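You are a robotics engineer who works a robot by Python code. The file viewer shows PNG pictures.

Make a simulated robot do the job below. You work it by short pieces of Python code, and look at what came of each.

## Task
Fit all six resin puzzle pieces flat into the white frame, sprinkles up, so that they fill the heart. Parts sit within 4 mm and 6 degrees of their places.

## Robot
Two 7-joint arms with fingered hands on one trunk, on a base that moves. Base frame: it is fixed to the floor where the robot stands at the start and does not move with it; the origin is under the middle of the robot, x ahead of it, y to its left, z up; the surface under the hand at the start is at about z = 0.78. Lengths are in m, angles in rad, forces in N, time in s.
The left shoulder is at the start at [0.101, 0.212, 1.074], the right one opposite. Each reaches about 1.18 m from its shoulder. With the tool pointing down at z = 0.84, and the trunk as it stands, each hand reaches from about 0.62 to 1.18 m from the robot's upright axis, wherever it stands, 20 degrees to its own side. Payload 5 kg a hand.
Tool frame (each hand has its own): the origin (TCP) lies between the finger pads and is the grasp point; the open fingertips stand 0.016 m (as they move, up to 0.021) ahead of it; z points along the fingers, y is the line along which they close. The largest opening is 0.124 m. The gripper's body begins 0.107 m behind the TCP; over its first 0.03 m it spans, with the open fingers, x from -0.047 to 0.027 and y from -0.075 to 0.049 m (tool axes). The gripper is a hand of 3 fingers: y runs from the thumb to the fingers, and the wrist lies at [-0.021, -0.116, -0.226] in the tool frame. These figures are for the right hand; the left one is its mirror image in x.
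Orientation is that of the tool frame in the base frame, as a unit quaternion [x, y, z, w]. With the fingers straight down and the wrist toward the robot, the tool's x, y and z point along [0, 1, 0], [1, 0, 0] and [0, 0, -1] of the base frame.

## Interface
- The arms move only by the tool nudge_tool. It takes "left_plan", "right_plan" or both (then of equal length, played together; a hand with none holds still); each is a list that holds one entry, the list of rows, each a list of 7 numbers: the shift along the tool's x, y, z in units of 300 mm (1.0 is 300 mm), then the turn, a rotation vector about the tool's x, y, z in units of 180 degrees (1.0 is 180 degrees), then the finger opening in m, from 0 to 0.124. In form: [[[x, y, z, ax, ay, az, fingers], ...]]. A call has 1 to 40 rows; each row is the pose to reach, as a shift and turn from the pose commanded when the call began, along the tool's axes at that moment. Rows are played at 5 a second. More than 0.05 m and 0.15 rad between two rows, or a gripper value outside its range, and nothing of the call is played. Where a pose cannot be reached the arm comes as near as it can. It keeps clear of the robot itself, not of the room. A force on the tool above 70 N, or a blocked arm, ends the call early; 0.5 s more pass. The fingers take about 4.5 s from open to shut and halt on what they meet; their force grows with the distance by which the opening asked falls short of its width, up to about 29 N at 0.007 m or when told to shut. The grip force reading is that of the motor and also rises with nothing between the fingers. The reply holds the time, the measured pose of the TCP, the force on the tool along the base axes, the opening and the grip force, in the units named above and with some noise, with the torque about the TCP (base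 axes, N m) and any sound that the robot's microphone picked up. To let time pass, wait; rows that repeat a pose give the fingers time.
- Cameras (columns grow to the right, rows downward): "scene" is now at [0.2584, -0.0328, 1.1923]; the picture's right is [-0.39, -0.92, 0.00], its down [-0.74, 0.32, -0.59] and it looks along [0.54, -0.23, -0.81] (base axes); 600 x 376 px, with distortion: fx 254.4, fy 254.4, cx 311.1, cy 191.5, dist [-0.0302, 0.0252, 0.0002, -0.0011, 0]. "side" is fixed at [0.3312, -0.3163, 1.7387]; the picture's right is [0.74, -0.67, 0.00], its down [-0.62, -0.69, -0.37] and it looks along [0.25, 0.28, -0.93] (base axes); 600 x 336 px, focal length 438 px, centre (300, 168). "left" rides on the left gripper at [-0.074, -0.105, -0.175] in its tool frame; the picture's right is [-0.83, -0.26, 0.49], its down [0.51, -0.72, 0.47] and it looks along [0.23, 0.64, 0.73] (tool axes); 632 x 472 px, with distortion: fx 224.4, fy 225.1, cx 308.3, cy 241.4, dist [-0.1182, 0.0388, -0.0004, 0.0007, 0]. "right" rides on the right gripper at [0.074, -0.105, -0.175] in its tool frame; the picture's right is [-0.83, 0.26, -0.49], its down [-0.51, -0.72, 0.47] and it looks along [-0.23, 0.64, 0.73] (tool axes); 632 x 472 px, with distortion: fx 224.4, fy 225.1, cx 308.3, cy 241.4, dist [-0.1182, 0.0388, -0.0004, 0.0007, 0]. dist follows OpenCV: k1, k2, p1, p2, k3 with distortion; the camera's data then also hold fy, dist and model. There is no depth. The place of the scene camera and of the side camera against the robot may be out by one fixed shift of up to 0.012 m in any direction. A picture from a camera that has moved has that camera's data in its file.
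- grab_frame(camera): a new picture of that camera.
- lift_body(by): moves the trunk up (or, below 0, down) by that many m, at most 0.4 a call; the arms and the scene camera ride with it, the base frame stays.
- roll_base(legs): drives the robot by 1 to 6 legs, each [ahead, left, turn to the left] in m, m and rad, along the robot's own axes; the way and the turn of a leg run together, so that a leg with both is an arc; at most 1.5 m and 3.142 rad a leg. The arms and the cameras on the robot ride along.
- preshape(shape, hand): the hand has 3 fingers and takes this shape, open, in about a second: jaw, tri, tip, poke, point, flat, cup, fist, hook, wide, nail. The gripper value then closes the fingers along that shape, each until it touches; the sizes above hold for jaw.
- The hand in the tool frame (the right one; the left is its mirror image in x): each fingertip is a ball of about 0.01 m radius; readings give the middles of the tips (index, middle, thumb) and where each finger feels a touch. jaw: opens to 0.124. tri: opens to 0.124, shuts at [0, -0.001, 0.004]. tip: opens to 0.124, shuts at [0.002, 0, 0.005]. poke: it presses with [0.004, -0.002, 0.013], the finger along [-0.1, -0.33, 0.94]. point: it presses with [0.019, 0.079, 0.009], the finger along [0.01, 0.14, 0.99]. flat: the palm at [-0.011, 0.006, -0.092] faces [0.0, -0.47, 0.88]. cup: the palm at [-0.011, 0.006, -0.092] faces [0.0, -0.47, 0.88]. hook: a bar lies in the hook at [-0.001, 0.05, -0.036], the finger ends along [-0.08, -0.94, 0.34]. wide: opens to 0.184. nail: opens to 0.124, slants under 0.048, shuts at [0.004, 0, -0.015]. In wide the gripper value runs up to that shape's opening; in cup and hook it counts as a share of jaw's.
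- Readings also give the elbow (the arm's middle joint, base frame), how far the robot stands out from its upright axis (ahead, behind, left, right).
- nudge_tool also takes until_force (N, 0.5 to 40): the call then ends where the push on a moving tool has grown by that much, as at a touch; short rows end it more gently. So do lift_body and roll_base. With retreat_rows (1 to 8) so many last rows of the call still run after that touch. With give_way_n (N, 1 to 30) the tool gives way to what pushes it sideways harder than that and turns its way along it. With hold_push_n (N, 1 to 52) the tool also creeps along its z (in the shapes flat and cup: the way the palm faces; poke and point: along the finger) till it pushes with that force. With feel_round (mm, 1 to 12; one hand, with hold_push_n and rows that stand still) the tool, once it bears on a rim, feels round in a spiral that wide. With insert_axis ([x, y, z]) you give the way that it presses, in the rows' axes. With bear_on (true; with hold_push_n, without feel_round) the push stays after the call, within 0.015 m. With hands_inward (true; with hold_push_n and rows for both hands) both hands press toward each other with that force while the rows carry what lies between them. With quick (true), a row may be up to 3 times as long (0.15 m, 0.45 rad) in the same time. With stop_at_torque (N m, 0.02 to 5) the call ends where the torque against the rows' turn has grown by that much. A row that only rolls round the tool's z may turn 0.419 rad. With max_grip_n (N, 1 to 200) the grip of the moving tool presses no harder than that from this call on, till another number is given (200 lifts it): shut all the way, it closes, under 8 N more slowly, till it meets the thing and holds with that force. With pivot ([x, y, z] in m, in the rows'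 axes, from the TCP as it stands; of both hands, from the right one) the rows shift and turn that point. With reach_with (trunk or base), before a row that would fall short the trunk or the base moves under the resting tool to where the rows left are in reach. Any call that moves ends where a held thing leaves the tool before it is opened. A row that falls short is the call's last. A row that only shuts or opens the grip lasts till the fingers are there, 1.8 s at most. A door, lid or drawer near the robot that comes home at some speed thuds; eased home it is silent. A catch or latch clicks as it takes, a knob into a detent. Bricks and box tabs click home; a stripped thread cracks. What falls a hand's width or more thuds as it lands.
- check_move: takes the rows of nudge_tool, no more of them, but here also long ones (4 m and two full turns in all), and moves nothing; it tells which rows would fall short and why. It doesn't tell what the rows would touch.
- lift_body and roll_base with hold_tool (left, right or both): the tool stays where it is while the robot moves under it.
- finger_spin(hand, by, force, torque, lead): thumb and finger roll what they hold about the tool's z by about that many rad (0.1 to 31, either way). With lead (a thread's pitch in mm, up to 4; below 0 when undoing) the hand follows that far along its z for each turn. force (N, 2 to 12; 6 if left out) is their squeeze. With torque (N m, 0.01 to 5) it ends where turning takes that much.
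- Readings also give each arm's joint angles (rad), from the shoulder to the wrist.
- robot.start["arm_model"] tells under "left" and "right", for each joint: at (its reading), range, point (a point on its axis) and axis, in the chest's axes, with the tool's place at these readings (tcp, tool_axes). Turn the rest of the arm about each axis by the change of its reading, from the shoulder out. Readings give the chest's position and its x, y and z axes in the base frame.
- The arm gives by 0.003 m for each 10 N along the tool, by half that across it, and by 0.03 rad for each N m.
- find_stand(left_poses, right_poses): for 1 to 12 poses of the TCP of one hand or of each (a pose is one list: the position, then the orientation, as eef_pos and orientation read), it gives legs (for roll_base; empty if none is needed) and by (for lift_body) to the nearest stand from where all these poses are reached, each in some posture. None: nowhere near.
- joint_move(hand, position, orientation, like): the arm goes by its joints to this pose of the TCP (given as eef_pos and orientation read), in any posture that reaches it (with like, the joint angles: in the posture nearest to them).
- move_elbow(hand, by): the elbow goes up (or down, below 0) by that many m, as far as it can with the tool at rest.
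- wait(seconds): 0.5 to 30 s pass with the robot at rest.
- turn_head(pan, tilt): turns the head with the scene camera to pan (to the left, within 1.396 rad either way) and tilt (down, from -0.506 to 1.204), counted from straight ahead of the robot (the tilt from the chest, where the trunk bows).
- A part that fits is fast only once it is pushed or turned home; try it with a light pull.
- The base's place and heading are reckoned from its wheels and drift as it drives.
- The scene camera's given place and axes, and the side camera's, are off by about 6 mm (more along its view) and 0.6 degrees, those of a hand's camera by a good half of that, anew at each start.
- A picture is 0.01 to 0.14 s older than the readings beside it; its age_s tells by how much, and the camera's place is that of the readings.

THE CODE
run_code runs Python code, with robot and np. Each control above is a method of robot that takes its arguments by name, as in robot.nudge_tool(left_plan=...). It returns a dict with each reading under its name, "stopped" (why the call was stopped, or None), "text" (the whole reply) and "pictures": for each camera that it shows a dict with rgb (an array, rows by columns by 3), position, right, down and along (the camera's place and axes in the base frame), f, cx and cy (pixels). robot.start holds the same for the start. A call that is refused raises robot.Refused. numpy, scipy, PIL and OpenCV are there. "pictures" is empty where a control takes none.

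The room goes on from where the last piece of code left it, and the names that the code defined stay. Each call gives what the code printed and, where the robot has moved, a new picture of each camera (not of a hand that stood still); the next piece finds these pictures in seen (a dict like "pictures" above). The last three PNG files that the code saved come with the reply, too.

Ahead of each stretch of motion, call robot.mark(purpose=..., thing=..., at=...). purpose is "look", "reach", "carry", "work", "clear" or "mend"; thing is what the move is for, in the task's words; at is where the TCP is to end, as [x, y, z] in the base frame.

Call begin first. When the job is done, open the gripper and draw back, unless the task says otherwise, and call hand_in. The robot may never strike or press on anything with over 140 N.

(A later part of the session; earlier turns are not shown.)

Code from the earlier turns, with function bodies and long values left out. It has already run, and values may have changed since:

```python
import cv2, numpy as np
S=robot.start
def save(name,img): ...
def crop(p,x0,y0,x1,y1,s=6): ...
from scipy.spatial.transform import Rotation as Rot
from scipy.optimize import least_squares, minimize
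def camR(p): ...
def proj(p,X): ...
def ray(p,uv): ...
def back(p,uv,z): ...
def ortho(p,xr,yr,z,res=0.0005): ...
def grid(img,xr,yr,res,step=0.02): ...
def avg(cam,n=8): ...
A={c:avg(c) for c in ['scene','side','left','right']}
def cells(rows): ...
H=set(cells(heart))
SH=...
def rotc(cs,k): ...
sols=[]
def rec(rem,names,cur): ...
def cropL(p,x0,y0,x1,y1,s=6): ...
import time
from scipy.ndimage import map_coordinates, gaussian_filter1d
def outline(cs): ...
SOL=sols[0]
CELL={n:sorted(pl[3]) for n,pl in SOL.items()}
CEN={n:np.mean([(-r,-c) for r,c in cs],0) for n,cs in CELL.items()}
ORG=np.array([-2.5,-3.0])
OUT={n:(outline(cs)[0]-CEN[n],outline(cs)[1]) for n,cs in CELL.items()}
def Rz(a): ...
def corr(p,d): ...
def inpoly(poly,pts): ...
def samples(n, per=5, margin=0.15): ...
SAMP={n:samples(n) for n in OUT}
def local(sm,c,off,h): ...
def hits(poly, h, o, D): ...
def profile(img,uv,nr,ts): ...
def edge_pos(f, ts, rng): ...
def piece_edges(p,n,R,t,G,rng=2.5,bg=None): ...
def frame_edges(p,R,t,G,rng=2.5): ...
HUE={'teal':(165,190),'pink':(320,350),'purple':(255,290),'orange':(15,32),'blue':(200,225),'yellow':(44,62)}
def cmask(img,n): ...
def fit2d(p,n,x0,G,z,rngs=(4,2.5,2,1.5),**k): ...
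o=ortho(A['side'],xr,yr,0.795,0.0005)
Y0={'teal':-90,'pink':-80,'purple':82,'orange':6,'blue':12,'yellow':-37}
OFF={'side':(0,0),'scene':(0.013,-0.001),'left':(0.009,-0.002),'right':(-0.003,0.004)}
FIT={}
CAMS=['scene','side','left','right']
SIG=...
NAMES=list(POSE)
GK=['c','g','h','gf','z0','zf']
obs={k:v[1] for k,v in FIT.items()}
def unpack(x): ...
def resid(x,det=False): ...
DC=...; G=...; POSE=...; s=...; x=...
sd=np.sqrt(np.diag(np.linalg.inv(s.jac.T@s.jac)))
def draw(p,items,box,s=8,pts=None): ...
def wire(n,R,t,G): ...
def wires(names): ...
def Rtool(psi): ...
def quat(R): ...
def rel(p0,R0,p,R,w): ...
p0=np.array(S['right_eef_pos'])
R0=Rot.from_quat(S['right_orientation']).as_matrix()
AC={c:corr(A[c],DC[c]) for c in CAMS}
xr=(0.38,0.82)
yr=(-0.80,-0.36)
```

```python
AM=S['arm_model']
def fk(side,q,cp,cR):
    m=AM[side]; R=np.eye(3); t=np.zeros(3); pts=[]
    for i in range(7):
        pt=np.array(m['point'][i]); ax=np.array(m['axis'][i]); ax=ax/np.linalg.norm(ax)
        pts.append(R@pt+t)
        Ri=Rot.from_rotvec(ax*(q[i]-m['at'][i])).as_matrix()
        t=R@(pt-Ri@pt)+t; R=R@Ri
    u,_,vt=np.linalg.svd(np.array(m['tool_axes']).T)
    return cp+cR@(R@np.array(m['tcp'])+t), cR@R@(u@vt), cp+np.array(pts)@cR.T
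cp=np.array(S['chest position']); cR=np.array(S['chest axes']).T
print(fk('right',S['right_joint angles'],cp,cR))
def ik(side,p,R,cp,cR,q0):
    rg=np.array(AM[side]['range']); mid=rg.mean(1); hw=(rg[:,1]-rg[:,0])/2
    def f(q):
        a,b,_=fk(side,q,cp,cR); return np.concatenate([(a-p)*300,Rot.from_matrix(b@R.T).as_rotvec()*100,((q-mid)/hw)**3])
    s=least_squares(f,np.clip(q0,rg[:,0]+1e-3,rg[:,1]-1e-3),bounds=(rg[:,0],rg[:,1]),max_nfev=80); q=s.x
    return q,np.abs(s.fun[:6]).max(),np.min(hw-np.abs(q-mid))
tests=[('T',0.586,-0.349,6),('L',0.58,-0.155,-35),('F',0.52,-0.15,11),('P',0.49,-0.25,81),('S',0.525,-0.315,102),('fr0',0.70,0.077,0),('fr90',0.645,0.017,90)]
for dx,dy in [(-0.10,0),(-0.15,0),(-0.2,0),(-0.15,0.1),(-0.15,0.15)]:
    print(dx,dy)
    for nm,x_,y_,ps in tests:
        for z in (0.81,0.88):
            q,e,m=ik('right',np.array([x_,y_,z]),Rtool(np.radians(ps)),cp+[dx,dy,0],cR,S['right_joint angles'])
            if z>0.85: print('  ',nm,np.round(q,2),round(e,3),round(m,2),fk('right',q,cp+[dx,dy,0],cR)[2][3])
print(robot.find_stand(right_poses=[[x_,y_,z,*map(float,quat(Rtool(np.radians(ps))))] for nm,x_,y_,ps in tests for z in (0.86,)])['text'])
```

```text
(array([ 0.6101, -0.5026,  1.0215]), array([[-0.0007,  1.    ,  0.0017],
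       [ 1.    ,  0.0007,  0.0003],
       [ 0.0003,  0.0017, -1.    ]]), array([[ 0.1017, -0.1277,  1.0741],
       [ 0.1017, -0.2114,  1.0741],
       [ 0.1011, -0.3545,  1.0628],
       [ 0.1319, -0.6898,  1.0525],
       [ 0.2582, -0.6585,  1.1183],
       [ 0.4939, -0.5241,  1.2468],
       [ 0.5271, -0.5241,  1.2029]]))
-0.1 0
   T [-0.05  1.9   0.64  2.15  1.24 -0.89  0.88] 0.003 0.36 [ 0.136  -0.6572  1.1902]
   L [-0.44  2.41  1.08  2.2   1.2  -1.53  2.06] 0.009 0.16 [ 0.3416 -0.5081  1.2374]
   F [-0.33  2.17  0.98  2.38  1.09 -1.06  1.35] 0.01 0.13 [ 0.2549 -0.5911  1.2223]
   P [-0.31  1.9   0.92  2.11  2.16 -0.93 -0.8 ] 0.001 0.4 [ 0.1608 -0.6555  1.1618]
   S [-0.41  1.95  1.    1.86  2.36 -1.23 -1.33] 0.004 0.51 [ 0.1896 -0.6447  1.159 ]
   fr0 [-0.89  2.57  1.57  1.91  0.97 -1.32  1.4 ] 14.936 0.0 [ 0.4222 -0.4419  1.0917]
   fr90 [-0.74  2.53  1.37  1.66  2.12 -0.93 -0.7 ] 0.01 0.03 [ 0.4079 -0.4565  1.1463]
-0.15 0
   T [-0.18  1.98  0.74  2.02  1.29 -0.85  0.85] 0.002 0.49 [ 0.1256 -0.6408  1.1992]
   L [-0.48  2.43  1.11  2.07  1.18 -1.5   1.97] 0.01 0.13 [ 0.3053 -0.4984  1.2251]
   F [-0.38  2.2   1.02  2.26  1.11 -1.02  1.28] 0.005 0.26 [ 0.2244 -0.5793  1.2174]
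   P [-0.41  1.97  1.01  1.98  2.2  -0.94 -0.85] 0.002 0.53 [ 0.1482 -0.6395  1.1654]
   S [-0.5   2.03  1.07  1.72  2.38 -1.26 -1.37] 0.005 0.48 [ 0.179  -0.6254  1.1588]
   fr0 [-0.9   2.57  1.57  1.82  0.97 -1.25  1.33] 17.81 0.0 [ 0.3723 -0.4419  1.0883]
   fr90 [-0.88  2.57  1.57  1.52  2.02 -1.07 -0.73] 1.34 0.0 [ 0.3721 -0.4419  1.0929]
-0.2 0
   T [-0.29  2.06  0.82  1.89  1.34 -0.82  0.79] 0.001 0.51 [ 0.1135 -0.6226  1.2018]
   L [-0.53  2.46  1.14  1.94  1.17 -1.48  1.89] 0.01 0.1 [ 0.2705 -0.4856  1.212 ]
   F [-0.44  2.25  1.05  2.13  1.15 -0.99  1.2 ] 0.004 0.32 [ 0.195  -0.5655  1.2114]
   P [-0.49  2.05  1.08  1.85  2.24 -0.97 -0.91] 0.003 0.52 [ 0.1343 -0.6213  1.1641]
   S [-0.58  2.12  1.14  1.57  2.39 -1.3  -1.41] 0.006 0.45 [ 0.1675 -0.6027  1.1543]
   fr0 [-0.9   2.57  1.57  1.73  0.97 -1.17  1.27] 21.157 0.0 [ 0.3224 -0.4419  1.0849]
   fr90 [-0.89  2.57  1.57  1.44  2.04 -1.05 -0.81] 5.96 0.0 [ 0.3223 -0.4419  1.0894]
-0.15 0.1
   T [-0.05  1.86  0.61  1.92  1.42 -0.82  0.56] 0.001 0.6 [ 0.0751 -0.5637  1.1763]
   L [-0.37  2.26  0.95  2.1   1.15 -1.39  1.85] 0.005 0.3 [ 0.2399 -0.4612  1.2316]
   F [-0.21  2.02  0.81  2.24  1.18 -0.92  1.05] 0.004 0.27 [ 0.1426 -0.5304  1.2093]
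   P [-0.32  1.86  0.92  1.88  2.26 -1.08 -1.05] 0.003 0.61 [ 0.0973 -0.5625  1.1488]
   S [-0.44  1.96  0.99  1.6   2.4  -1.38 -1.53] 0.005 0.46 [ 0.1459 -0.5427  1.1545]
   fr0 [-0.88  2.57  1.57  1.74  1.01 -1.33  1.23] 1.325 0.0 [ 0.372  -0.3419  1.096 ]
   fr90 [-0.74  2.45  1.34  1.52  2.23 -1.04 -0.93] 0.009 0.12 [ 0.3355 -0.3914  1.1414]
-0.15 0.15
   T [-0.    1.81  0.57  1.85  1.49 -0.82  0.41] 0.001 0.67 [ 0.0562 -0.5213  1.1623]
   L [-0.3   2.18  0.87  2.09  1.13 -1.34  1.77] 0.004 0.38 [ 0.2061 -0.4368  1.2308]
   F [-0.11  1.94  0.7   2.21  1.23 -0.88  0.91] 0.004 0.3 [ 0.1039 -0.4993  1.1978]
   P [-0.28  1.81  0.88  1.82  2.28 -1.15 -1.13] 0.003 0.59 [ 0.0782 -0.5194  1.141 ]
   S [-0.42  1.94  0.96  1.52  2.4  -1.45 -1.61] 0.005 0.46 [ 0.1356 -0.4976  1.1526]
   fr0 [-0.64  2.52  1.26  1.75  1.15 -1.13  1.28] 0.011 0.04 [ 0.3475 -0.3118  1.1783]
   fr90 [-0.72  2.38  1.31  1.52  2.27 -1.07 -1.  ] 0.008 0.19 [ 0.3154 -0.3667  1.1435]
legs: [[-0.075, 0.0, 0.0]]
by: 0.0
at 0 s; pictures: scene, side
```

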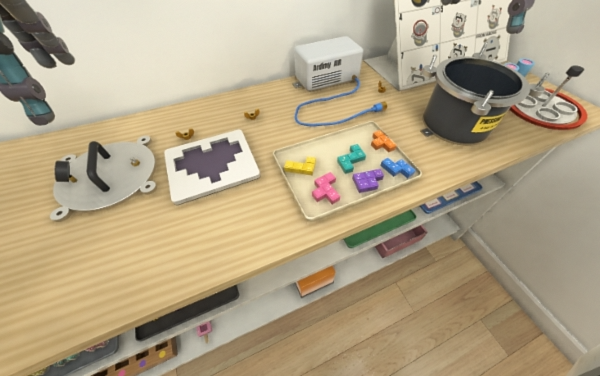

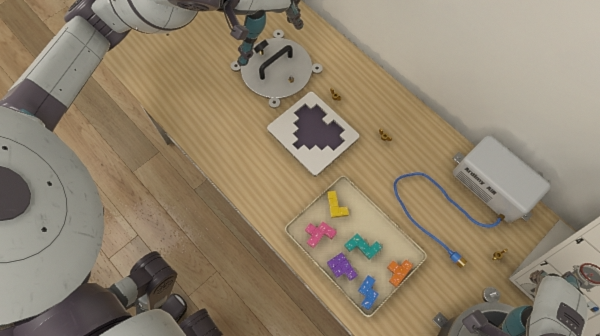

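```python
def ik_el(side,p,R,cp,cR,q0,ez):
    def f(q):
        a,b,pts=fk(side,q,cp,cR); return np.concatenate([(a-p)*3,Rot.from_matrix(b@R.T).as_rotvec(),[pts[3][2]-ez]])
    s=least_squares(f,q0,method='lm'); q=s.x; rg=np.array(AM[side]['range'])
    mg=np.minimum(q-rg[:,0],rg[:,1]-q)
    return q,np.abs(s.fun).max(),mg.min(),mg.argmin()+1
ezs=[1.25,1.2,1.15,1.1,1.05,1.0,0.95,0.9,0.85,0.8]
for dx,dy,th in [(-0.075,0,0),(-0.12,0.15,0),(-0.15,0.18,0)]:
    print(dx,dy,th,ezs)
    c2=Rz(th)@cp+[dx,dy,0]; R2=Rz(th)@cR
    for nm,x_,y_,ps in tests:
        q=ik('right',np.array([x_,y_,0.85]),Rtool(np.radians(ps)),c2,R2,S['right_joint angles'])[0]; o=[]
        for ez in ezs:
            q,e,m,j=ik_el('right',np.array([x_,y_,0.85]),Rtool(np.radians(ps)),c2,R2,q,ez)
            o.append('%5.2f(%d)'%(m,j) if e<1e-3 else '   --   ')
        print('  %-5s'%nm,' '.join(o))
save('a.png',cropL(A['side'],0,0,300,336,3))
```

```text
-0.075 0 0 [1.25, 1.2, 1.15, 1.1, 1.05, 1.0, 0.95, 0.9, 0.85, 0.8]
  T      0.30(4)  0.30(4)  0.30(4)  0.30(4) -0.08(1) -0.53(1) -0.75(1) -0.86(1) -0.92(1) -0.94(1)
  L      0.13(2)  0.19(2)  0.23(2)  0.21(6)  0.11(6) -0.01(1) -0.16(1) -0.30(1) -0.43(1) -0.54(1)
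  F      0.07(4)  0.07(4)  0.07(4)  0.07(4)  0.07(4) -0.11(1) -0.30(1) -0.46(1) -0.59(1) -0.69(1)
  P      0.34(4)  0.34(4)  0.34(4)  0.34(4) -0.01(1) -0.39(1) -0.63(1) -0.76(1) -0.84(1) -0.88(1)
  S      0.28(5)  0.42(5)  0.54(5)  0.42(1)  0.03(1) -0.30(1) -0.52(1) -0.66(1) -0.74(1) -0.78(1)
  fr0   -0.26(2) -0.21(2) -0.17(2) -0.16(2) -0.16(2) -0.17(2) -0.21(2) -0.26(2) -0.33(2) -0.45(2)
  fr90  -0.06(2)  0.01(2)  0.05(2)  0.07(2)  0.07(2)  0.02(1) -0.12(1) -0.24(1) -0.36(1) -0.47(1)
-0.12 0.15 0 [1.25, 1.2, 1.15, 1.1, 1.05, 1.0, 0.95, 0.9, 0.85, 0.8]
  T      0.57(2)  0.59(4)  0.59(4)  0.59(4) -0.35(1) -0.83(1) -0.97(1) -1.00(1) -1.00(1) -0.97(1)
  L      0.34(4)  0.34(4)  0.34(4)  0.34(4)  0.10(1) -0.13(1) -0.32(1) -0.48(1) -0.60(1) -0.69(1)
  F      0.23(4)  0.23(4)  0.23(4)  0.23(4) -0.03(1) -0.44(1) -0.67(1) -0.80(1) -0.88(1) -0.92(1)
  P      0.28(5)  0.44(5)  0.57(5)  0.62(4) -0.16(1) -0.64(1) -0.82(1) -0.90(1) -0.92(1) -0.91(1)
  S      0.16(5)  0.33(5)  0.47(5)  0.45(1)  0.01(1) -0.35(1) -0.56(1) -0.67(1) -0.72(1) -0.72(1)
  fr0   -0.02(2)  0.04(2)  0.08(2)  0.10(2)  0.10(2)  0.01(1) -0.12(1) -0.25(1) -0.37(1) -0.48(1)
  fr90   0.08(2)  0.17(2)  0.22(2)  0.25(2)  0.14(1) -0.02(1) -0.17(1) -0.30(1) -0.41(1) -0.50(1)
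-0.15 0.18 0 [1.25, 1.2, 1.15, 1.1, 1.05, 1.0, 0.95, 0.9, 0.85, 0.8]
  T      0.55(2)  0.67(2)  0.71(4)  0.66(1) -0.19(1) -0.67(1) -0.84(1) -0.90(1) -0.92(1) -0.89(1)
  L      0.37(2)  0.43(4)  0.43(4)  0.35(1)  0.10(1) -0.14(1) -0.33(1) -0.49(1) -0.60(1) -0.69(1)
  F      0.32(4)  0.32(4)  0.32(4)  0.32(4) -0.03(1) -0.44(1) -0.67(1) -0.80(1) -0.87(1) -0.90(1)
  P      0.21(5)  0.39(5)  0.53(5)  0.55(1) -0.08(1) -0.52(1) -0.72(1) -0.81(1) -0.85(1) -0.84(1)
  S      0.10(5)  0.28(5)  0.44(5)  0.42(1)  0.04(1) -0.27(1) -0.48(1) -0.59(1) -0.64(1) -0.83(3)
  fr0   -0.01(2)  0.06(2)  0.10(2)  0.13(2)  0.13(2)  0.01(1) -0.13(1) -0.26(1) -0.38(1) -0.48(1)
  fr90   0.06(2)  0.15(2)  0.21(2)  0.24(2)  0.14(1) -0.02(1) -0.17(1) -0.30(1) -0.40(1) -0.49(1)
at 0 s; pictures: a.png
```

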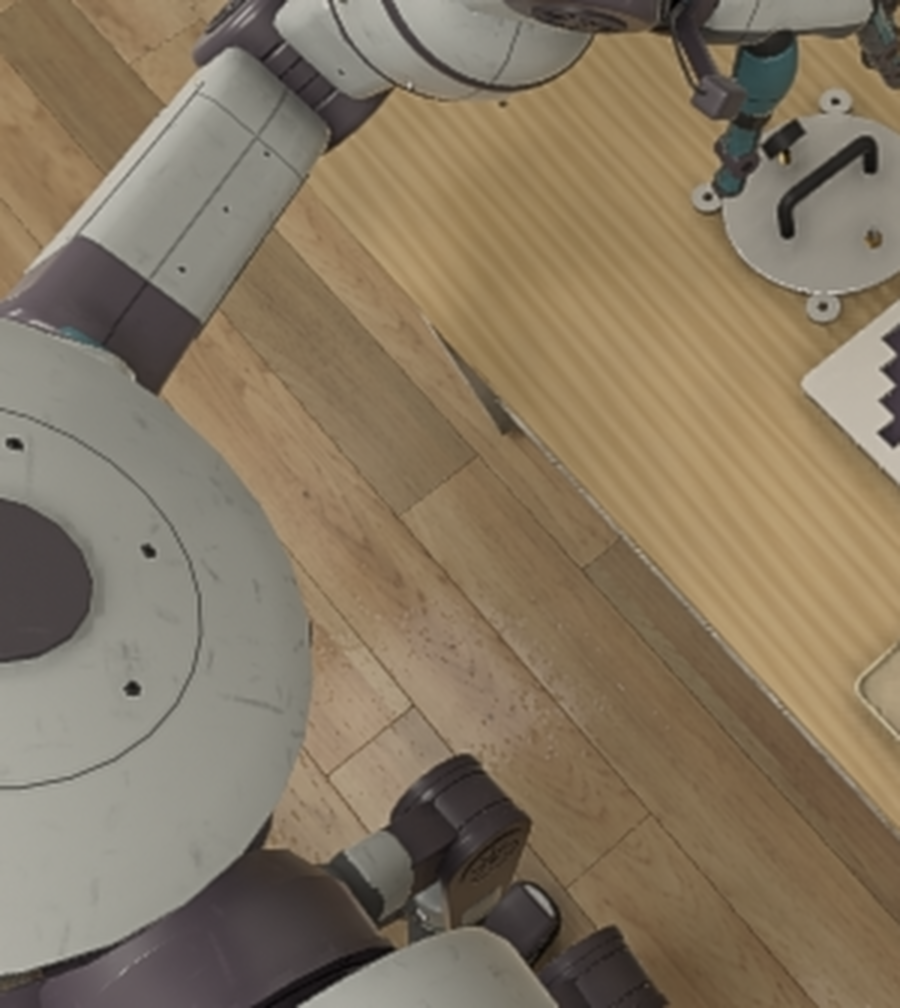

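```python
p=AC['left']
print(back(p,[[172,335],[165,470]],0.79))
for z in (0,0.3,0.6,0.79): print(z,back(p,[[165,395],[90,400],[150,465]],z))
save('a.png',cropL(p,0,250,300,472,4))
print(back(AC['side'],[[0,0],[60,0],[0,100]],0.0), back(AC['side'],[[0,0],[60,0],[0,100]],0.9))
print(back(AC['scene'],[[0,140],[0,250],[0,370]],0.79))
```

```text
[[0.8685 0.698  0.79  ]
 [0.5737 0.6687 0.79  ]]
0 [[1.0143 1.9712 0.    ]
 [1.3019 3.2007 0.    ]
 [0.6366 2.0294 0.    ]]
0.3 [[0.9004 1.4896 0.3   ]
 [1.1146 2.4052 0.3   ]
 [0.6191 1.533  0.3   ]]
0.6 [[0.7866 1.008  0.6   ]
 [0.9273 1.6097 0.6   ]
 [0.6017 1.0365 0.6   ]]
0.79 [[0.7145 0.703  0.79  ]
 [0.8087 1.1059 0.79  ]
 [0.5907 0.7221 0.79  ]]
[[0.3003 1.8913 0.    ]
 [0.5239 1.6896 0.    ]
 [0.0214 1.364  0.    ]] [[0.3184 0.7477 0.9   ]
 [0.4257 0.6509 0.9   ]
 [0.1845 0.4946 0.9   ]]
[[0.9325 0.4293 0.79  ]
 [0.6188 0.362  0.79  ]
 [0.4278 0.315  0.79  ]]
at 0 s; pictures: a.png
```

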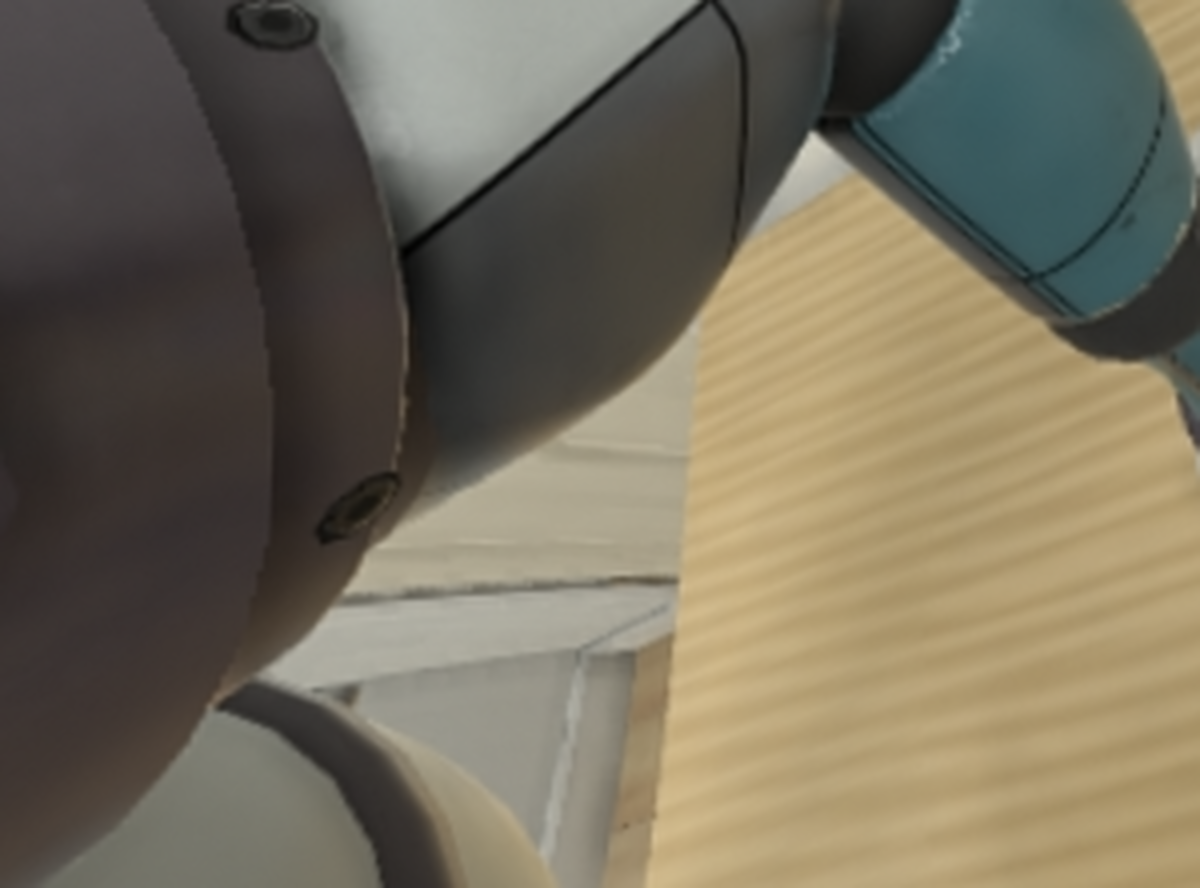

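```python
for i in range(3):
    p=robot.grab_frame(camera='right')['pictures']['right']; print(p['position'],p['along'],p['age_s'])
A0=A
robot.mark(purpose='reach',thing='resin puzzle pieces',at=[0.489,-0.303,1.021])
r=robot.roll_base(legs=[[-0.12,0.20,0.0]]); print(r['text']); last=r
A1={c:avg(c) for c in CAMS}
for c in CAMS: print(c,A1[c]['position'],A1[c]['along'])
```

```text
[ 0.5032 -0.4282  1.1963] [ 0.641  -0.2302 -0.7321] 0.036
[ 0.5032 -0.4282  1.1963] [ 0.641  -0.2302 -0.7321] 0.036
[ 0.5032 -0.4282  1.1963] [ 0.641  -0.2302 -0.7321] 0.036
clock: 2.2
left_eef_pos: [0.5597, 0.3572, 1.0012]
left_orientation: [0.707, 0.707, 0.0, 0.002]
left_wrist_force: [-0.2, 0.5, -0.4]
left_wrist_torque: [-0.06, -0.02, 0.01]
left_width: 0.1237
left_gripper_force: 0.0
left_shape: jaw
left_fingertips: [[-0.0089, 0.0712, 0.0046], [0.0158, 0.0715, 0.0046], [0.0004, -0.072, 0.002]]
left_joint angles: [1.773, 0.693, -0.642, 2.192, 0.942, -2.009, 0.97]
left_elbow: [0.3434, 0.6978, 0.9379]
right_eef_pos: [0.4926, -0.305, 1.0223]
right_orientation: [0.707, 0.707, 0.0, 0.002]
right_wrist_force: [-0.1, 0.6, 0.5]
right_wrist_torque: [-0.02, -0.06, -0.05]
right_width: 0.1238
right_gripper_force: 0.1
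right_shape: jaw
right_fingertips: [[0.0084, 0.0716, 0.0046], [-0.0169, 0.072, 0.0047], [-0.0002, -0.072, 0.002]]
right_joint angles: [0.588, 1.492, 0.517, 2.075, 1.426, -1.438, 0.469]
right_elbow: [0.0159, -0.4946, 1.052]
trunk travel left (down, up): [-0.263, 0.301]
robot x, y, heading: [-0.1178, 0.1932, 0.003]
stands out: [0.772, 0.299, 0.595, 0.769]
chest position: [-0.0319, 0.1969, 1.0875]
chest axes: [[0.8019, -0.0008, -0.5975], [-0.0003, 1.0, -0.0016], [0.5975, 0.0014, 0.8019]]
head pan, tilt: [-0.403, 0.939]
scene [0.1414 0.165  1.1926] [ 0.5443 -0.2326 -0.806 ]
side [ 0.3312 -0.3163  1.7387] [ 0.2497  0.277  -0.9279]
left [0.4547 0.2832 1.1757] [ 0.6418  0.2307 -0.7314]
right [ 0.3867 -0.2305  1.1964] [ 0.6421 -0.2335 -0.7302]
at 2 s; pictures: scene, right, left, side
```

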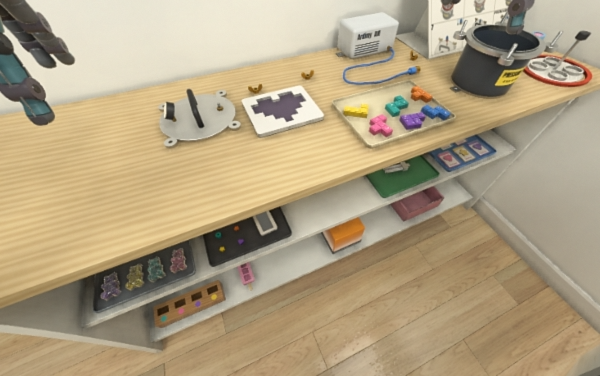

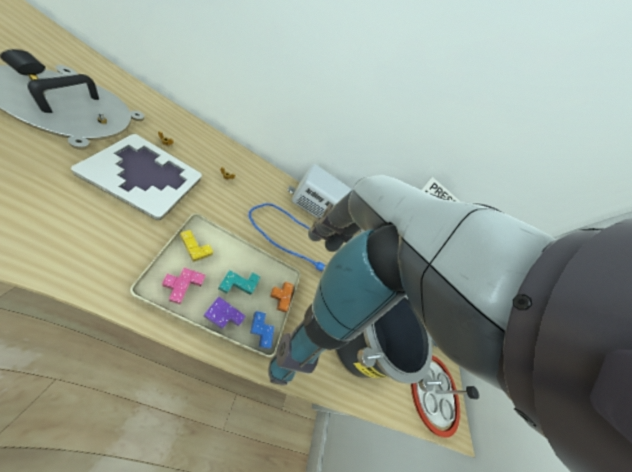

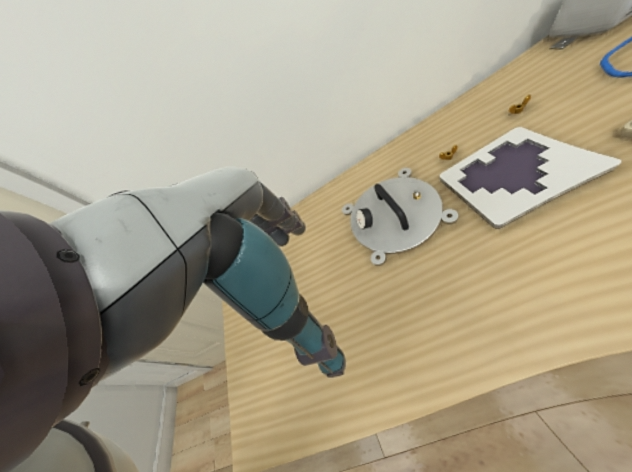

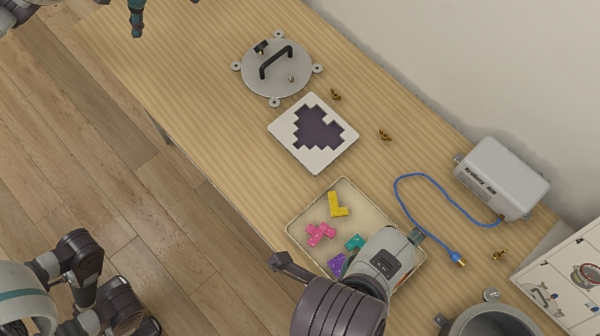

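```python
LUM=np.array([0.299,0.587,0.114])
def piece_edges(p,n,R,t,G,rng=2.5,occl=None):
    sm=SAMP[n]; X=local(sm,G['c'],-G['g'],G['h'])@R.T+t
    if ((X-p['position'])@camR(p)[2]).min()<0.05: return None
    uv=proj(p,X); tg=proj(p,X+1e-4*sm[:,5:8]@R.T)-uv; tg/=np.linalg.norm(tg,axis=1,keepdims=True)
    Hh,Ww=p['rgb'].shape[:2]
    ok=(uv[:,0]>5)&(uv[:,0]<Ww-6)&(uv[:,1]>5)&(uv[:,1]<Hh-6)
    if ok.sum()<6: return None
    sm,uv,tg,X=sm[ok],uv[ok],tg[ok],X[ok]
    nr=np.stack([tg[:,1],-tg[:,0]],-1)
    poly=OUT[n][0]*G['c']-OUT[n][1]*G['g']; o=R.T@(p['position']-t)
    hh=lambda d:hits(poly,G['h'],o,ray(p,uv+d*nr)@R)
    hp=hh(0.05); hm=hh(-0.05)
    nr=np.where(hp[:,None],-nr,nr)
    ok=(hp^hm)&~hh(2.5)&hh(-2.0)&~hh(0.7)
    if ok.sum()<3: return None
    sm,uv,nr=sm[ok],uv[ok],nr[ok]
    ts=np.arange(-rng-3,rng+3.01,0.1); pr=profile(p['rgb'],uv,nr,ts)
    mk=cmask(pr,n)
    if mk.sum()<20: return None
    ci=np.median(pr[mk],0)
    co=pr[:,-8:].mean(1); co=co/np.linalg.norm(co,axis=1,keepdims=True)
    w=ci[None]-(co@ci)[:,None]*co; wn=np.linalg.norm(w,axis=1); w=w/(wn**2+1e-9)[:,None]
    tc,sc,okc=edge_pos((pr*w[:,None,:]).sum(-1),ts,rng); okc&=(sc>0.07)&(wn>25)
    idx=lambda tt:np.clip(np.round((tt-ts[0])/0.1).astype(int),0,len(ts)-1)
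    ar=np.arange(len(uv)); okc&=mk[ar,idx(tc-2.0)]
    Y=pr@LUM; sg=np.sign(Y[ar,idx(tc-1.0)]-Y[ar,idx(tc+1.6)])
    tl,sl,okl=edge_pos(Y*sg[:,None],ts,rng); okl&=(sl>13)&(np.abs(tl-tc)<1.2)
    t0=np.where(okl,tl,tc); ok=okc
    uv=uv+t0[:,None]*nr
    m=p.get('mask',None)
    if m is not None: ok&=~m[np.clip(np.round(uv[:,1]).astype(int),0,Hh-1),np.clip(np.round(uv[:,0]).astype(int),0,Ww-1)]
    if ok.sum()<5: return None
    return dict(sm=sm[ok],uv=uv[ok],nr=nr[ok],w=np.where(okl,1.0,0.6)[ok],sg=np.where(okl,sg,0)[ok])
def cmask(img,n):
    hsv=cv2.cvtColor(np.clip(img,0,255).astype(np.float32)/255,cv2.COLOR_RGB2HSV)
    smin={'orange':0.55,'yellow':0.58}.get(n,0.36)
    return (hsv[...,0]>HUE[n][0])&(hsv[...,0]<HUE[n][1])&(hsv[...,1]>smin)&(hsv[...,2]>0.18)
HUE['orange']=(12,38); HUE['yellow']=(43,66); HUE['teal']=(160,192)
def objRt(n,po,G): return Rz(po[2]),np.array([po[0],po[1],G['zf'] if n=='frame' else G['z0']])
def edges(p,n,R,t,G,rng):
    if n!='frame': return piece_edges(p,n,R,t,G,rng)
    e=frame_edges(p,R,t,G,rng)
    if e is None: return None
    k=(e['wall']<0.3)|(e['wall']>3.0)
    m=p.get('mask',None)
    if m is not None: k&=~m[np.round(e['uv'][:,1]).astype(int),np.round(e['uv'][:,0]).astype(int)]
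    if k.sum()<5: return None
    e={a:b[k] for a,b in e.items()}; e['w']=np.where(e['wall']<0.3,1.3,0.8); e['sg']=-np.ones(k.sum()); return e
VIEWS=[]
def addview(cam,p,names,stand=1): VIEWS.append(dict(cam=cam,p=p,names=names,stand=stand,d=np.zeros(6),obs={}))
PCS=list(SH)
addview('scene',A0['scene'],NAMES,0); addview('side',A0['side'],NAMES,0); addview('left',A0['left'],['frame'],0); addview('right',A0['right'],[n for n in NAMES if n!='pink'],0)
addview('scene',A1['scene'],NAMES); addview('left',A1['left'],['frame']); addview('right',A1['right'],NAMES)
ODO=np.zeros(3); G['bl']=0.0; G['bc']=0.0
def viewcam(v,DC_=None,ODO_=None,d=None):
    DC_=DC if DC_ is None else DC_; ODO_=ODO if ODO_ is None else ODO_; d=v['d'] if d is None else d
    q=corr(v['p'],DC_[v['cam']]+d)
    if v['stand']==0:
        R=Rz(ODO_[2]); q['position']=R@q['position']+[*ODO_[:2],0]
        for k in ('right','down','along'): q[k]=R@q[k]
    return q
def measure(v,rng):
    p=viewcam(v); v['obs']={}
    for n in v['names']:
        e=edges(p,n,*objRt(n,POSE[n],G),G,rng)
        if e is not None: v['obs'][n]=e
def eres(p,n,e,R,t,g):
    X=local(e['sm'],g['c'],g['gf'] if n=='frame' else -g['g'],g['h'])@R.T+t
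    return ((proj(p,X)-e['uv'])*e['nr']).sum(1)+g['bl']*e['sg']+g['bc']*(e['sg']==0)
def rob(r,s=0.25): return np.sign(r)*np.sqrt(np.log1p((r/s)**2))*s/0.3
GK=['c','g','h','gf','z0','zf','bl','bc']; PRI={'bl':(0,0.2),'bc':(0,0.2)}
VS=np.array([.0006]*3+[.0015]*3)
def BA(verbose=True):
    nG=len(GK); nN=len(NAMES)
    def unp(x):
        dc={c:x[6*i:6*i+6] for i,c in enumerate(CAMS)}; k=24
        po={n:x[k+3*i:k+3+3*i] for i,n in enumerate(NAMES)}; k+=3*nN
        g=dict(G); g.update(zip(GK,x[k:k+nG])); k+=nG
        return dc,po,g,x[k:k+3],x[k+3:].reshape(-1,6)
    def f(x):
        dc,po,g,od,ds=unp(x); out=[]
        for v,d in zip(VIEWS,ds):
            p=viewcam(v,dc,od,d)
            for n,e in v['obs'].items(): out.append(rob(eres(p,n,e,*objRt(n,po[n],g),g)*e['w']))
            out.append(d/VS)
        return np.concatenate(out+[dc[c]/SIG[c] for c in CAMS]+[od/[.004,.004,.006]]+[[(g[k]-a)/b for k,(a,b) in PRI.items()]])
    global DC,POSE,G,ODO
    x=np.concatenate([DC[c] for c in CAMS]+[POSE[n] for n in NAMES]+[[G[k] for k in GK],ODO]+[v['d'] for v in VIEWS])
    s=least_squares(f,x,x_scale='jac',max_nfev=25,ftol=1e-5); DC,POSE,G,ODO,ds=unp(s.x)
    for v,d in zip(VIEWS,ds): v['d']=d
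    if verbose:
        sdc,spo,sg,_,_=unp(np.sqrt(np.diag(np.linalg.inv(s.jac.T@s.jac))))
        print({k:'%.2f+-%.2f'%(G[k]*1000,sg[k]*1000) for k in GK},'odo',ODO)
        print('right',DC['right'],sdc['right'])
        for n in NAMES: print(n,POSE[n][:2],round(np.degrees(POSE[n][2]),2),spo[n])
        for v in VIEWS:
            p=viewcam(v); print(v['cam'],v['d']*1000,{n:(len(e['w']),round(float(np.sqrt(np.mean(eres(p,n,e,*objRt(n,POSE[n],G),G)**2))),2)) for n,e in v['obs'].items()})
t0=time.time()
for rng in (3.5,2,1.5):
    for v in VIEWS: measure(v,rng)
    BA(rng==1.5)
print(time.time()-t0)
v=VIEWS[-1]
save('a.png',draw(viewcam(v),wires(NAMES),(100,130,310,360),6))
```

```text
{'c': '19.72+-0.12', 'g': '0.73+-0.05', 'h': '13.13+-0.20', 'gf': '-0.05+-0.10', 'z0': '791.72+-3.49', 'zf': '799.58+-3.47', 'bl': '11.92+-26.00', 'bc': '-135.09+-39.49'} odo [ 0.002  -0.0013 -0.0001]
right [ 0.0035 -0.0024 -0.0013  0.0082 -0.0004  0.0051] [0.0021 0.0019 0.0024 0.0022 0.0023 0.0024]
teal [ 0.5697 -0.2577] -91.56 [0.0026 0.0025 0.0042]
pink [ 0.5194 -0.1736] -79.71 [0.0024 0.0022 0.0047]
purple [ 0.5052 -0.2579] 80.85 [0.0024 0.0025 0.005 ]
orange [ 0.5875 -0.3457] 6.65 [0.0027 0.0029 0.0053]
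blue [ 0.5092 -0.3319] 12.6 [0.0025 0.0028 0.0048]
yellow [ 0.5894 -0.1538] -34.51 [0.0026 0.0021 0.0058]
frame [0.6774 0.0158] 0.82 [0.003  0.0019 0.0029]
scene [ 0.0092  0.0688 -0.1917 -0.223  -0.0912  0.1532] {'teal': (36, 0.64), 'pink': (49, 0.23), 'purple': (28, 0.66), 'orange': (43, 0.44), 'blue': (44, 0.51), 'yellow': (51, 0.46), 'frame': (75, 0.1)}
side [-0.0318 -0.0239  0.0561  0.1022  0.1736  0.0815] {'teal': (59, 0.53), 'pink': (63, 0.29), 'purple': (47, 0.26), 'orange': (51, 0.48), 'blue': (51, 0.33), 'yellow': (50, 0.31), 'frame': (70, 0.06)}
left [-0.0582  0.0817  0.0942 -0.2305 -0.2854  0.0391] {'frame': (70, 0.08)}
right [0.2317 0.0197 0.2083 0.4049 0.3422 0.4371] {'teal': (50, 0.52), 'purple': (28, 0.79), 'orange': (53, 0.52), 'blue': (45, 0.69), 'yellow': (20, 0.38), 'frame': (14, 0.14)}
scene [-0.0527 -0.0233  0.2216  0.3887  0.3878  0.0155] {'teal': (32, 0.73), 'pink': (36, 0.28), 'purple': (26, 0.81), 'orange': (39, 0.42), 'blue': (42, 0.52), 'yellow': (51, 0.31), 'frame': (70, 0.11)}
left [ 0.1509  0.0504 -0.11   -0.1266  0.5344 -0.0881] {'frame': (100, 0.1)}
right [-0.0321 -0.1562 -0.2474  0.5008 -0.3817  0.1346] {'teal': (56, 0.4), 'pink': (57, 0.47), 'purple': (51, 0.44), 'orange': (47, 0.41), 'blue': (51, 0.48), 'yellow': (45, 0.55), 'frame': (71, 0.1)}
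11.25529932975769
at 2 s; pictures: a.png
```

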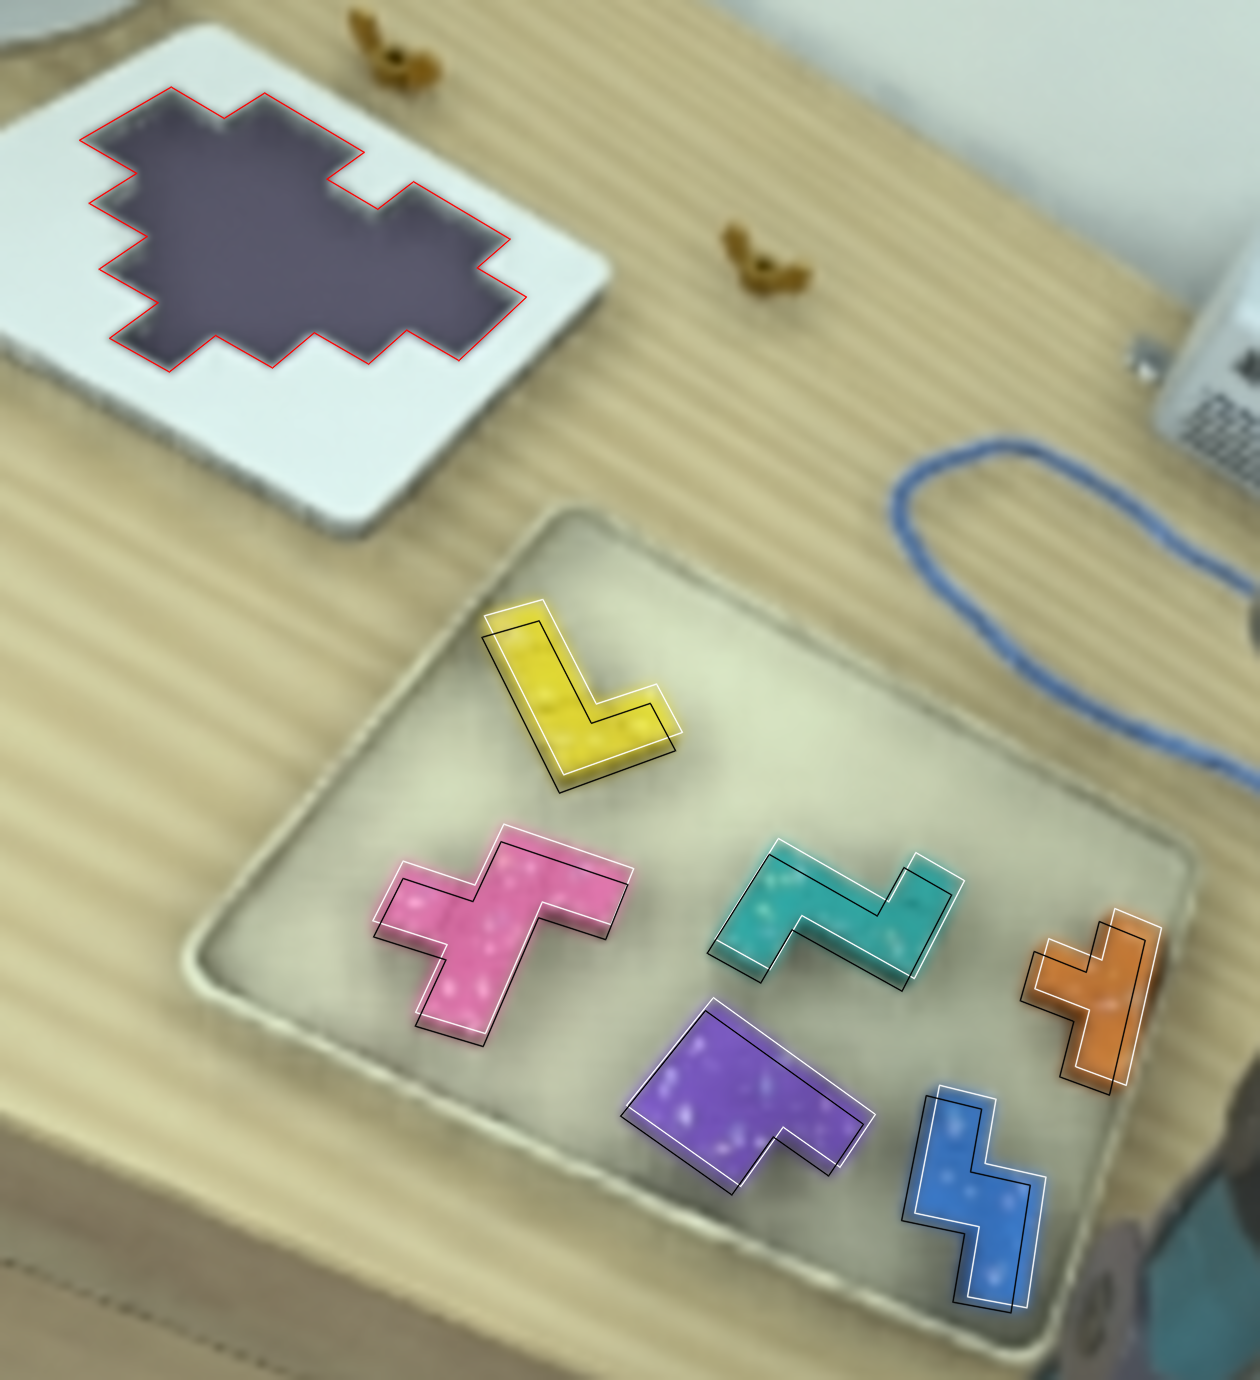

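```python
from scipy.interpolate import PchipInterpolator
def meas(r): return np.array(r['right_eef_pos']),Rot.from_quat(r['right_orientation']).as_matrix()
CMD=dict(p=meas(last)[0],R=Rtool(0.0),w=0.124)
LOG=[]
def show(r):
    p,R=meas(r); e=Rot.from_matrix(R@CMD['R'].T).as_rotvec()
    print('t',r['clock'],'stop',r['stopped'],'| pos',p,'cmd',CMD['p'],'err mm',np.round((p-CMD['p'])*1000,1),'rot',np.round(e,4))
    print(' F',r['right_wrist_force'],'T',r['right_wrist_torque'],'w',r['right_width'],'gf',r['right_gripper_force'],'tips',r['right_fingertips'])
    print(' q',r['right_joint angles'],'elbow',r['right_elbow'],'chest',r['chest position'],{k:v for k,v in r.items() if k not in S})
def rows_of(poses): return [[float(a) for a in rel(CMD['p'],CMD['R'],p,R,w)] for p,R,w in poses]
def play(poses,**k):
    global last
    r=robot.nudge_tool(right_plan=[rows_of(poses)],**k); last=r
    CMD.update(p=np.array(poses[-1][0],float),R=poses[-1][1],w=poses[-1][2])
    show(r); LOG.append((dict(CMD),{a:b for a,b in r.items() if a!='pictures'}))
    if r['stopped']: print(r['text'])
    return r
def path(ctrl,R1,w1,vmax=0.035,wmax=0.12,rot=(0,1),wspan=(0,0.8),hold=0,nmin=3):
    # Bezier from the commanded pose through control points, eased at both ends
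    from scipy.special import comb
    C=np.array([CMD['p']]+[np.array(c,float) for c in ctrl]); m=len(C)-1
    u=np.linspace(0,1,400); B=sum(comb(m,i)*(u**i*(1-u)**(m-i))[:,None]*C[i] for i in range(m+1))
    s=np.concatenate([[0],np.cumsum(np.linalg.norm(np.diff(B,axis=0),axis=1))])+u*1e-9; s/=s[-1]
    rv=Rot.from_matrix(R1@CMD['R'].T).as_rotvec()
    for N in range(nmin,41):
        t=np.arange(N+1)/N; v=np.minimum(1,np.minimum((t[1:]+t[:-1])/2,1-(t[1:]+t[:-1])/2)/0.25); e=np.concatenate([[0],np.cumsum(v)])/v.sum()
        Pp=np.stack([np.interp(e,s,B[:,i]) for i in range(3)],-1); fr=np.clip((e-rot[0])/(rot[1]-rot[0]),0,1)
        if np.linalg.norm(np.diff(Pp,axis=0),axis=1).max()<=vmax and np.diff(fr).max()*np.linalg.norm(rv)<=wmax: break
    fw=np.clip((t-wspan[0])/(wspan[1]-wspan[0]),0,1)
    out=[(Pp[i],Rot.from_rotvec(rv*fr[i]).as_matrix()@CMD['R'],CMD['w']+(w1-CMD['w'])*fw[i]) for i in range(1,N+1)]
    return out+[out[-1]]*hold
def check(poses):
    t=robot.check_move(right_plan=[rows_of(poses)])['text']; print(len(poses),'rows:',t.split('\n')[0]); return t.startswith('every row')
RB=0.010
def s_grasp():
    a=np.array([0.5*G['c']-G['g']+RB,-(RB-G['g'])]); return np.zeros(2),np.arctan2(a[1],a[0]),2*np.linalg.norm(a)-2*RB
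gc,ga,gw=s_grasp(); print(np.degrees(ga),gw)
po=POSE['blue']; tgt=np.array([po[0],po[1],0.850])
robot.mark(purpose='reach',thing='blue puzzle piece',at=[float(po[0]),float(po[1]),0.808])
r=robot.preshape(shape='tip',hand='right'); show(r)
ps=path([tgt+[0,0,0.06],tgt],Rtool(po[2]+ga),gw+0.008,hold=1)
if check(ps): r=play(ps)
pr=avg('right'); addview('right',pr,PCS)
save('a.png',draw(viewcam(VIEWS[-1]),wires(PCS),(170,190,400,380),6))
```

```text
-25.851370872168864 0.022513221428007418
t 3.1 stop None | pos [ 0.4949 -0.3076  1.0219] cmd [ 0.4926 -0.305   1.0223] err mm [ 2.3 -2.6 -0.4] rot [-0.0014  0.0014  0.    ]
 F [-0.5, 0.2, -0.2] T [0.02, 0.01, 0.0] w 0.1161 gf 0.1 tips [[0.0019, 0.0714, 0.0032], [-0.0131, -0.0034, -0.0509], [-0.0002, -0.072, 0.002]]
 q [0.588, 1.492, 0.517, 2.075, 1.428, -1.438, 0.468] elbow [0.017, -0.4944, 1.0546] chest [-0.0308, 0.1954, 1.0868] {}
8 rows: every row is in reach
t 5.2 stop None | pos [ 0.5105 -0.3332  0.849 ] cmd [ 0.5092 -0.3319  0.85  ] err mm [ 1.3 -1.3 -1. ] rot [ 0.0009 -0.0044  0.0003]
 F [-0.9, 0.5, 0.2] T [0.02, 0.01, -0.02] w 0.0333 gf 16.0 tips [[0.0019, 0.0242, 0.005], [-0.013, -0.0044, -0.0575], [-0.0007, -0.0294, 0.0025]]
 q [0.447, 1.288, 0.384, 2.122, 1.021, -1.353, 0.665] elbow [-0.0066, -0.483, 0.9475] chest [-0.0307, 0.1954, 1.0868] {"right joints allow a turn about the tool's z of": [1.047, -3.665]}
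at 5 s; pictures: scene, right, side, a.png
```

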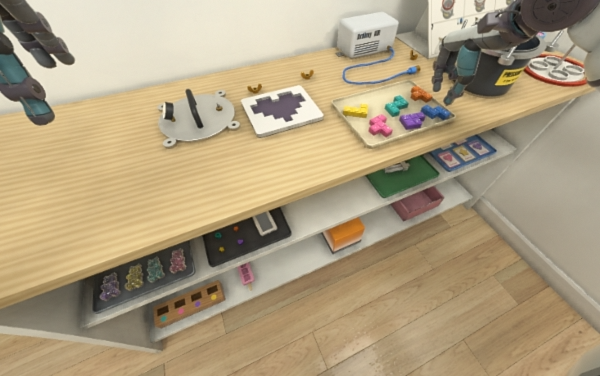

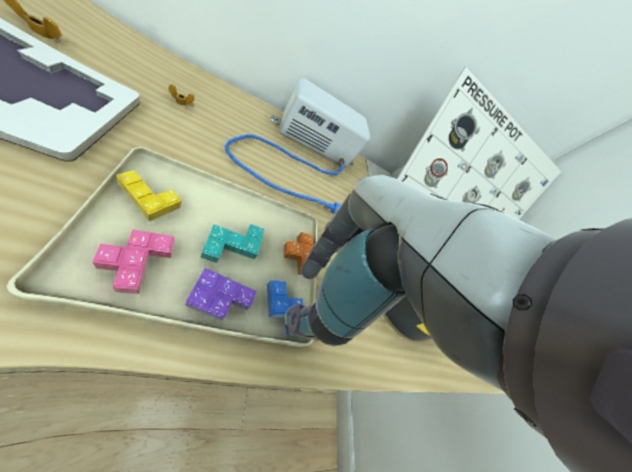

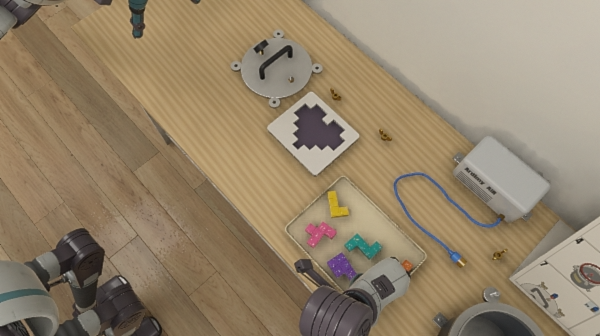

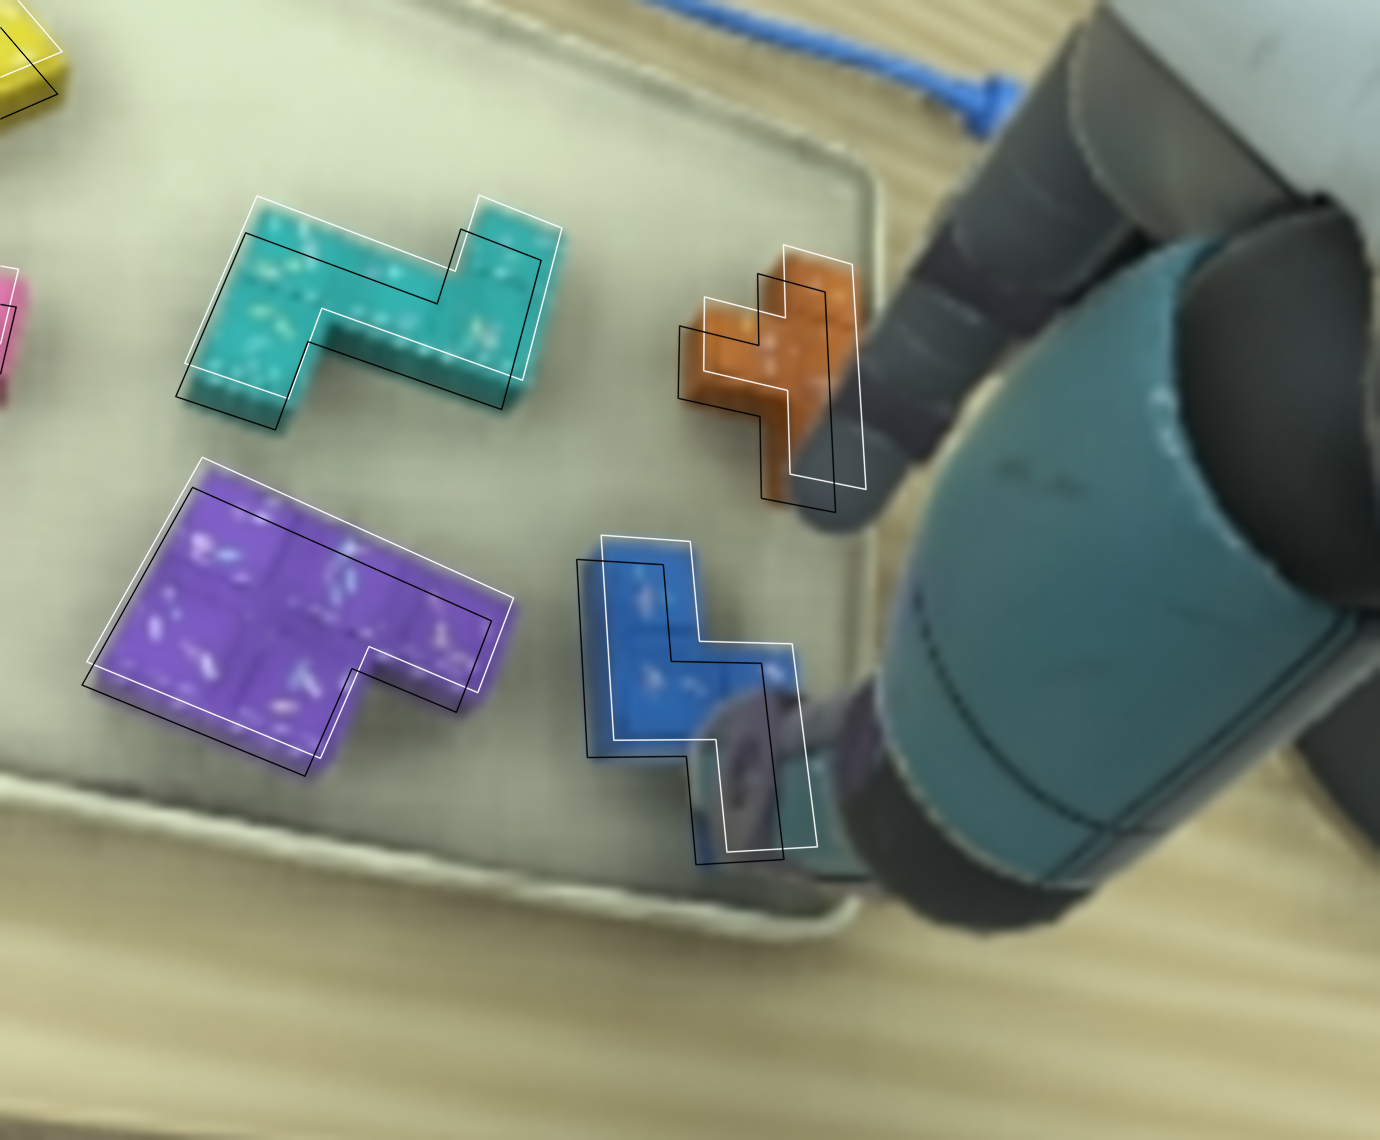

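```python
r=robot.check_move(right_plan=[[[0,0,0,0,0,0,0.03]]]); print(r.keys()); print(r['text'])
pr=avg('right',12); print(pr['position'],VIEWS[-1]['p']['position'],last['pictures']['right']['position'],pr['age_s'])
print(pr['along'],VIEWS[-1]['p']['along'],last['pictures']['right']['along'])
pm,Rm=meas(last); q=last['pictures']['right']
print(Rm.T@(q['position']-pm), camR(q)@Rm)
pm,Rm=meas(S); q=S['pictures']['right']
print(Rm.T@(q['position']-pm), camR(q)@Rm)
save('a.png',np.hstack([cropL(pr,255,215,365,355,7),cropL(last['pictures']['right'],255,215,365,355,7)])*1.4)
sc=avg('scene'); save('b.png',cropL(sc,400,20,520,130,9)*1.2)
```

```text
dict_keys(['stopped', 'text', 'every row is in reach', 'right fingertips at the last pose, as now bent (base frame)', 'pictures'])
every row is in reach
right fingertips at the last pose, as now bent (base frame): [[0.535, -0.338, 0.844], [0.504, -0.346, 0.906], [0.482, -0.327, 0.846]]
Traceback (most recent call last):
  File "code14", line 3, in <module>
    pr=avg('right',12); print(pr['position'],VIEWS[-1]['p']['position'],last['pictures']['right']['position'],pr['age_s'])
                                                                        ~~~~~~~~~~~~~~~~^^^^^^^^^
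KeyError: 'right'
at 5 s; pictures: scene, side
```

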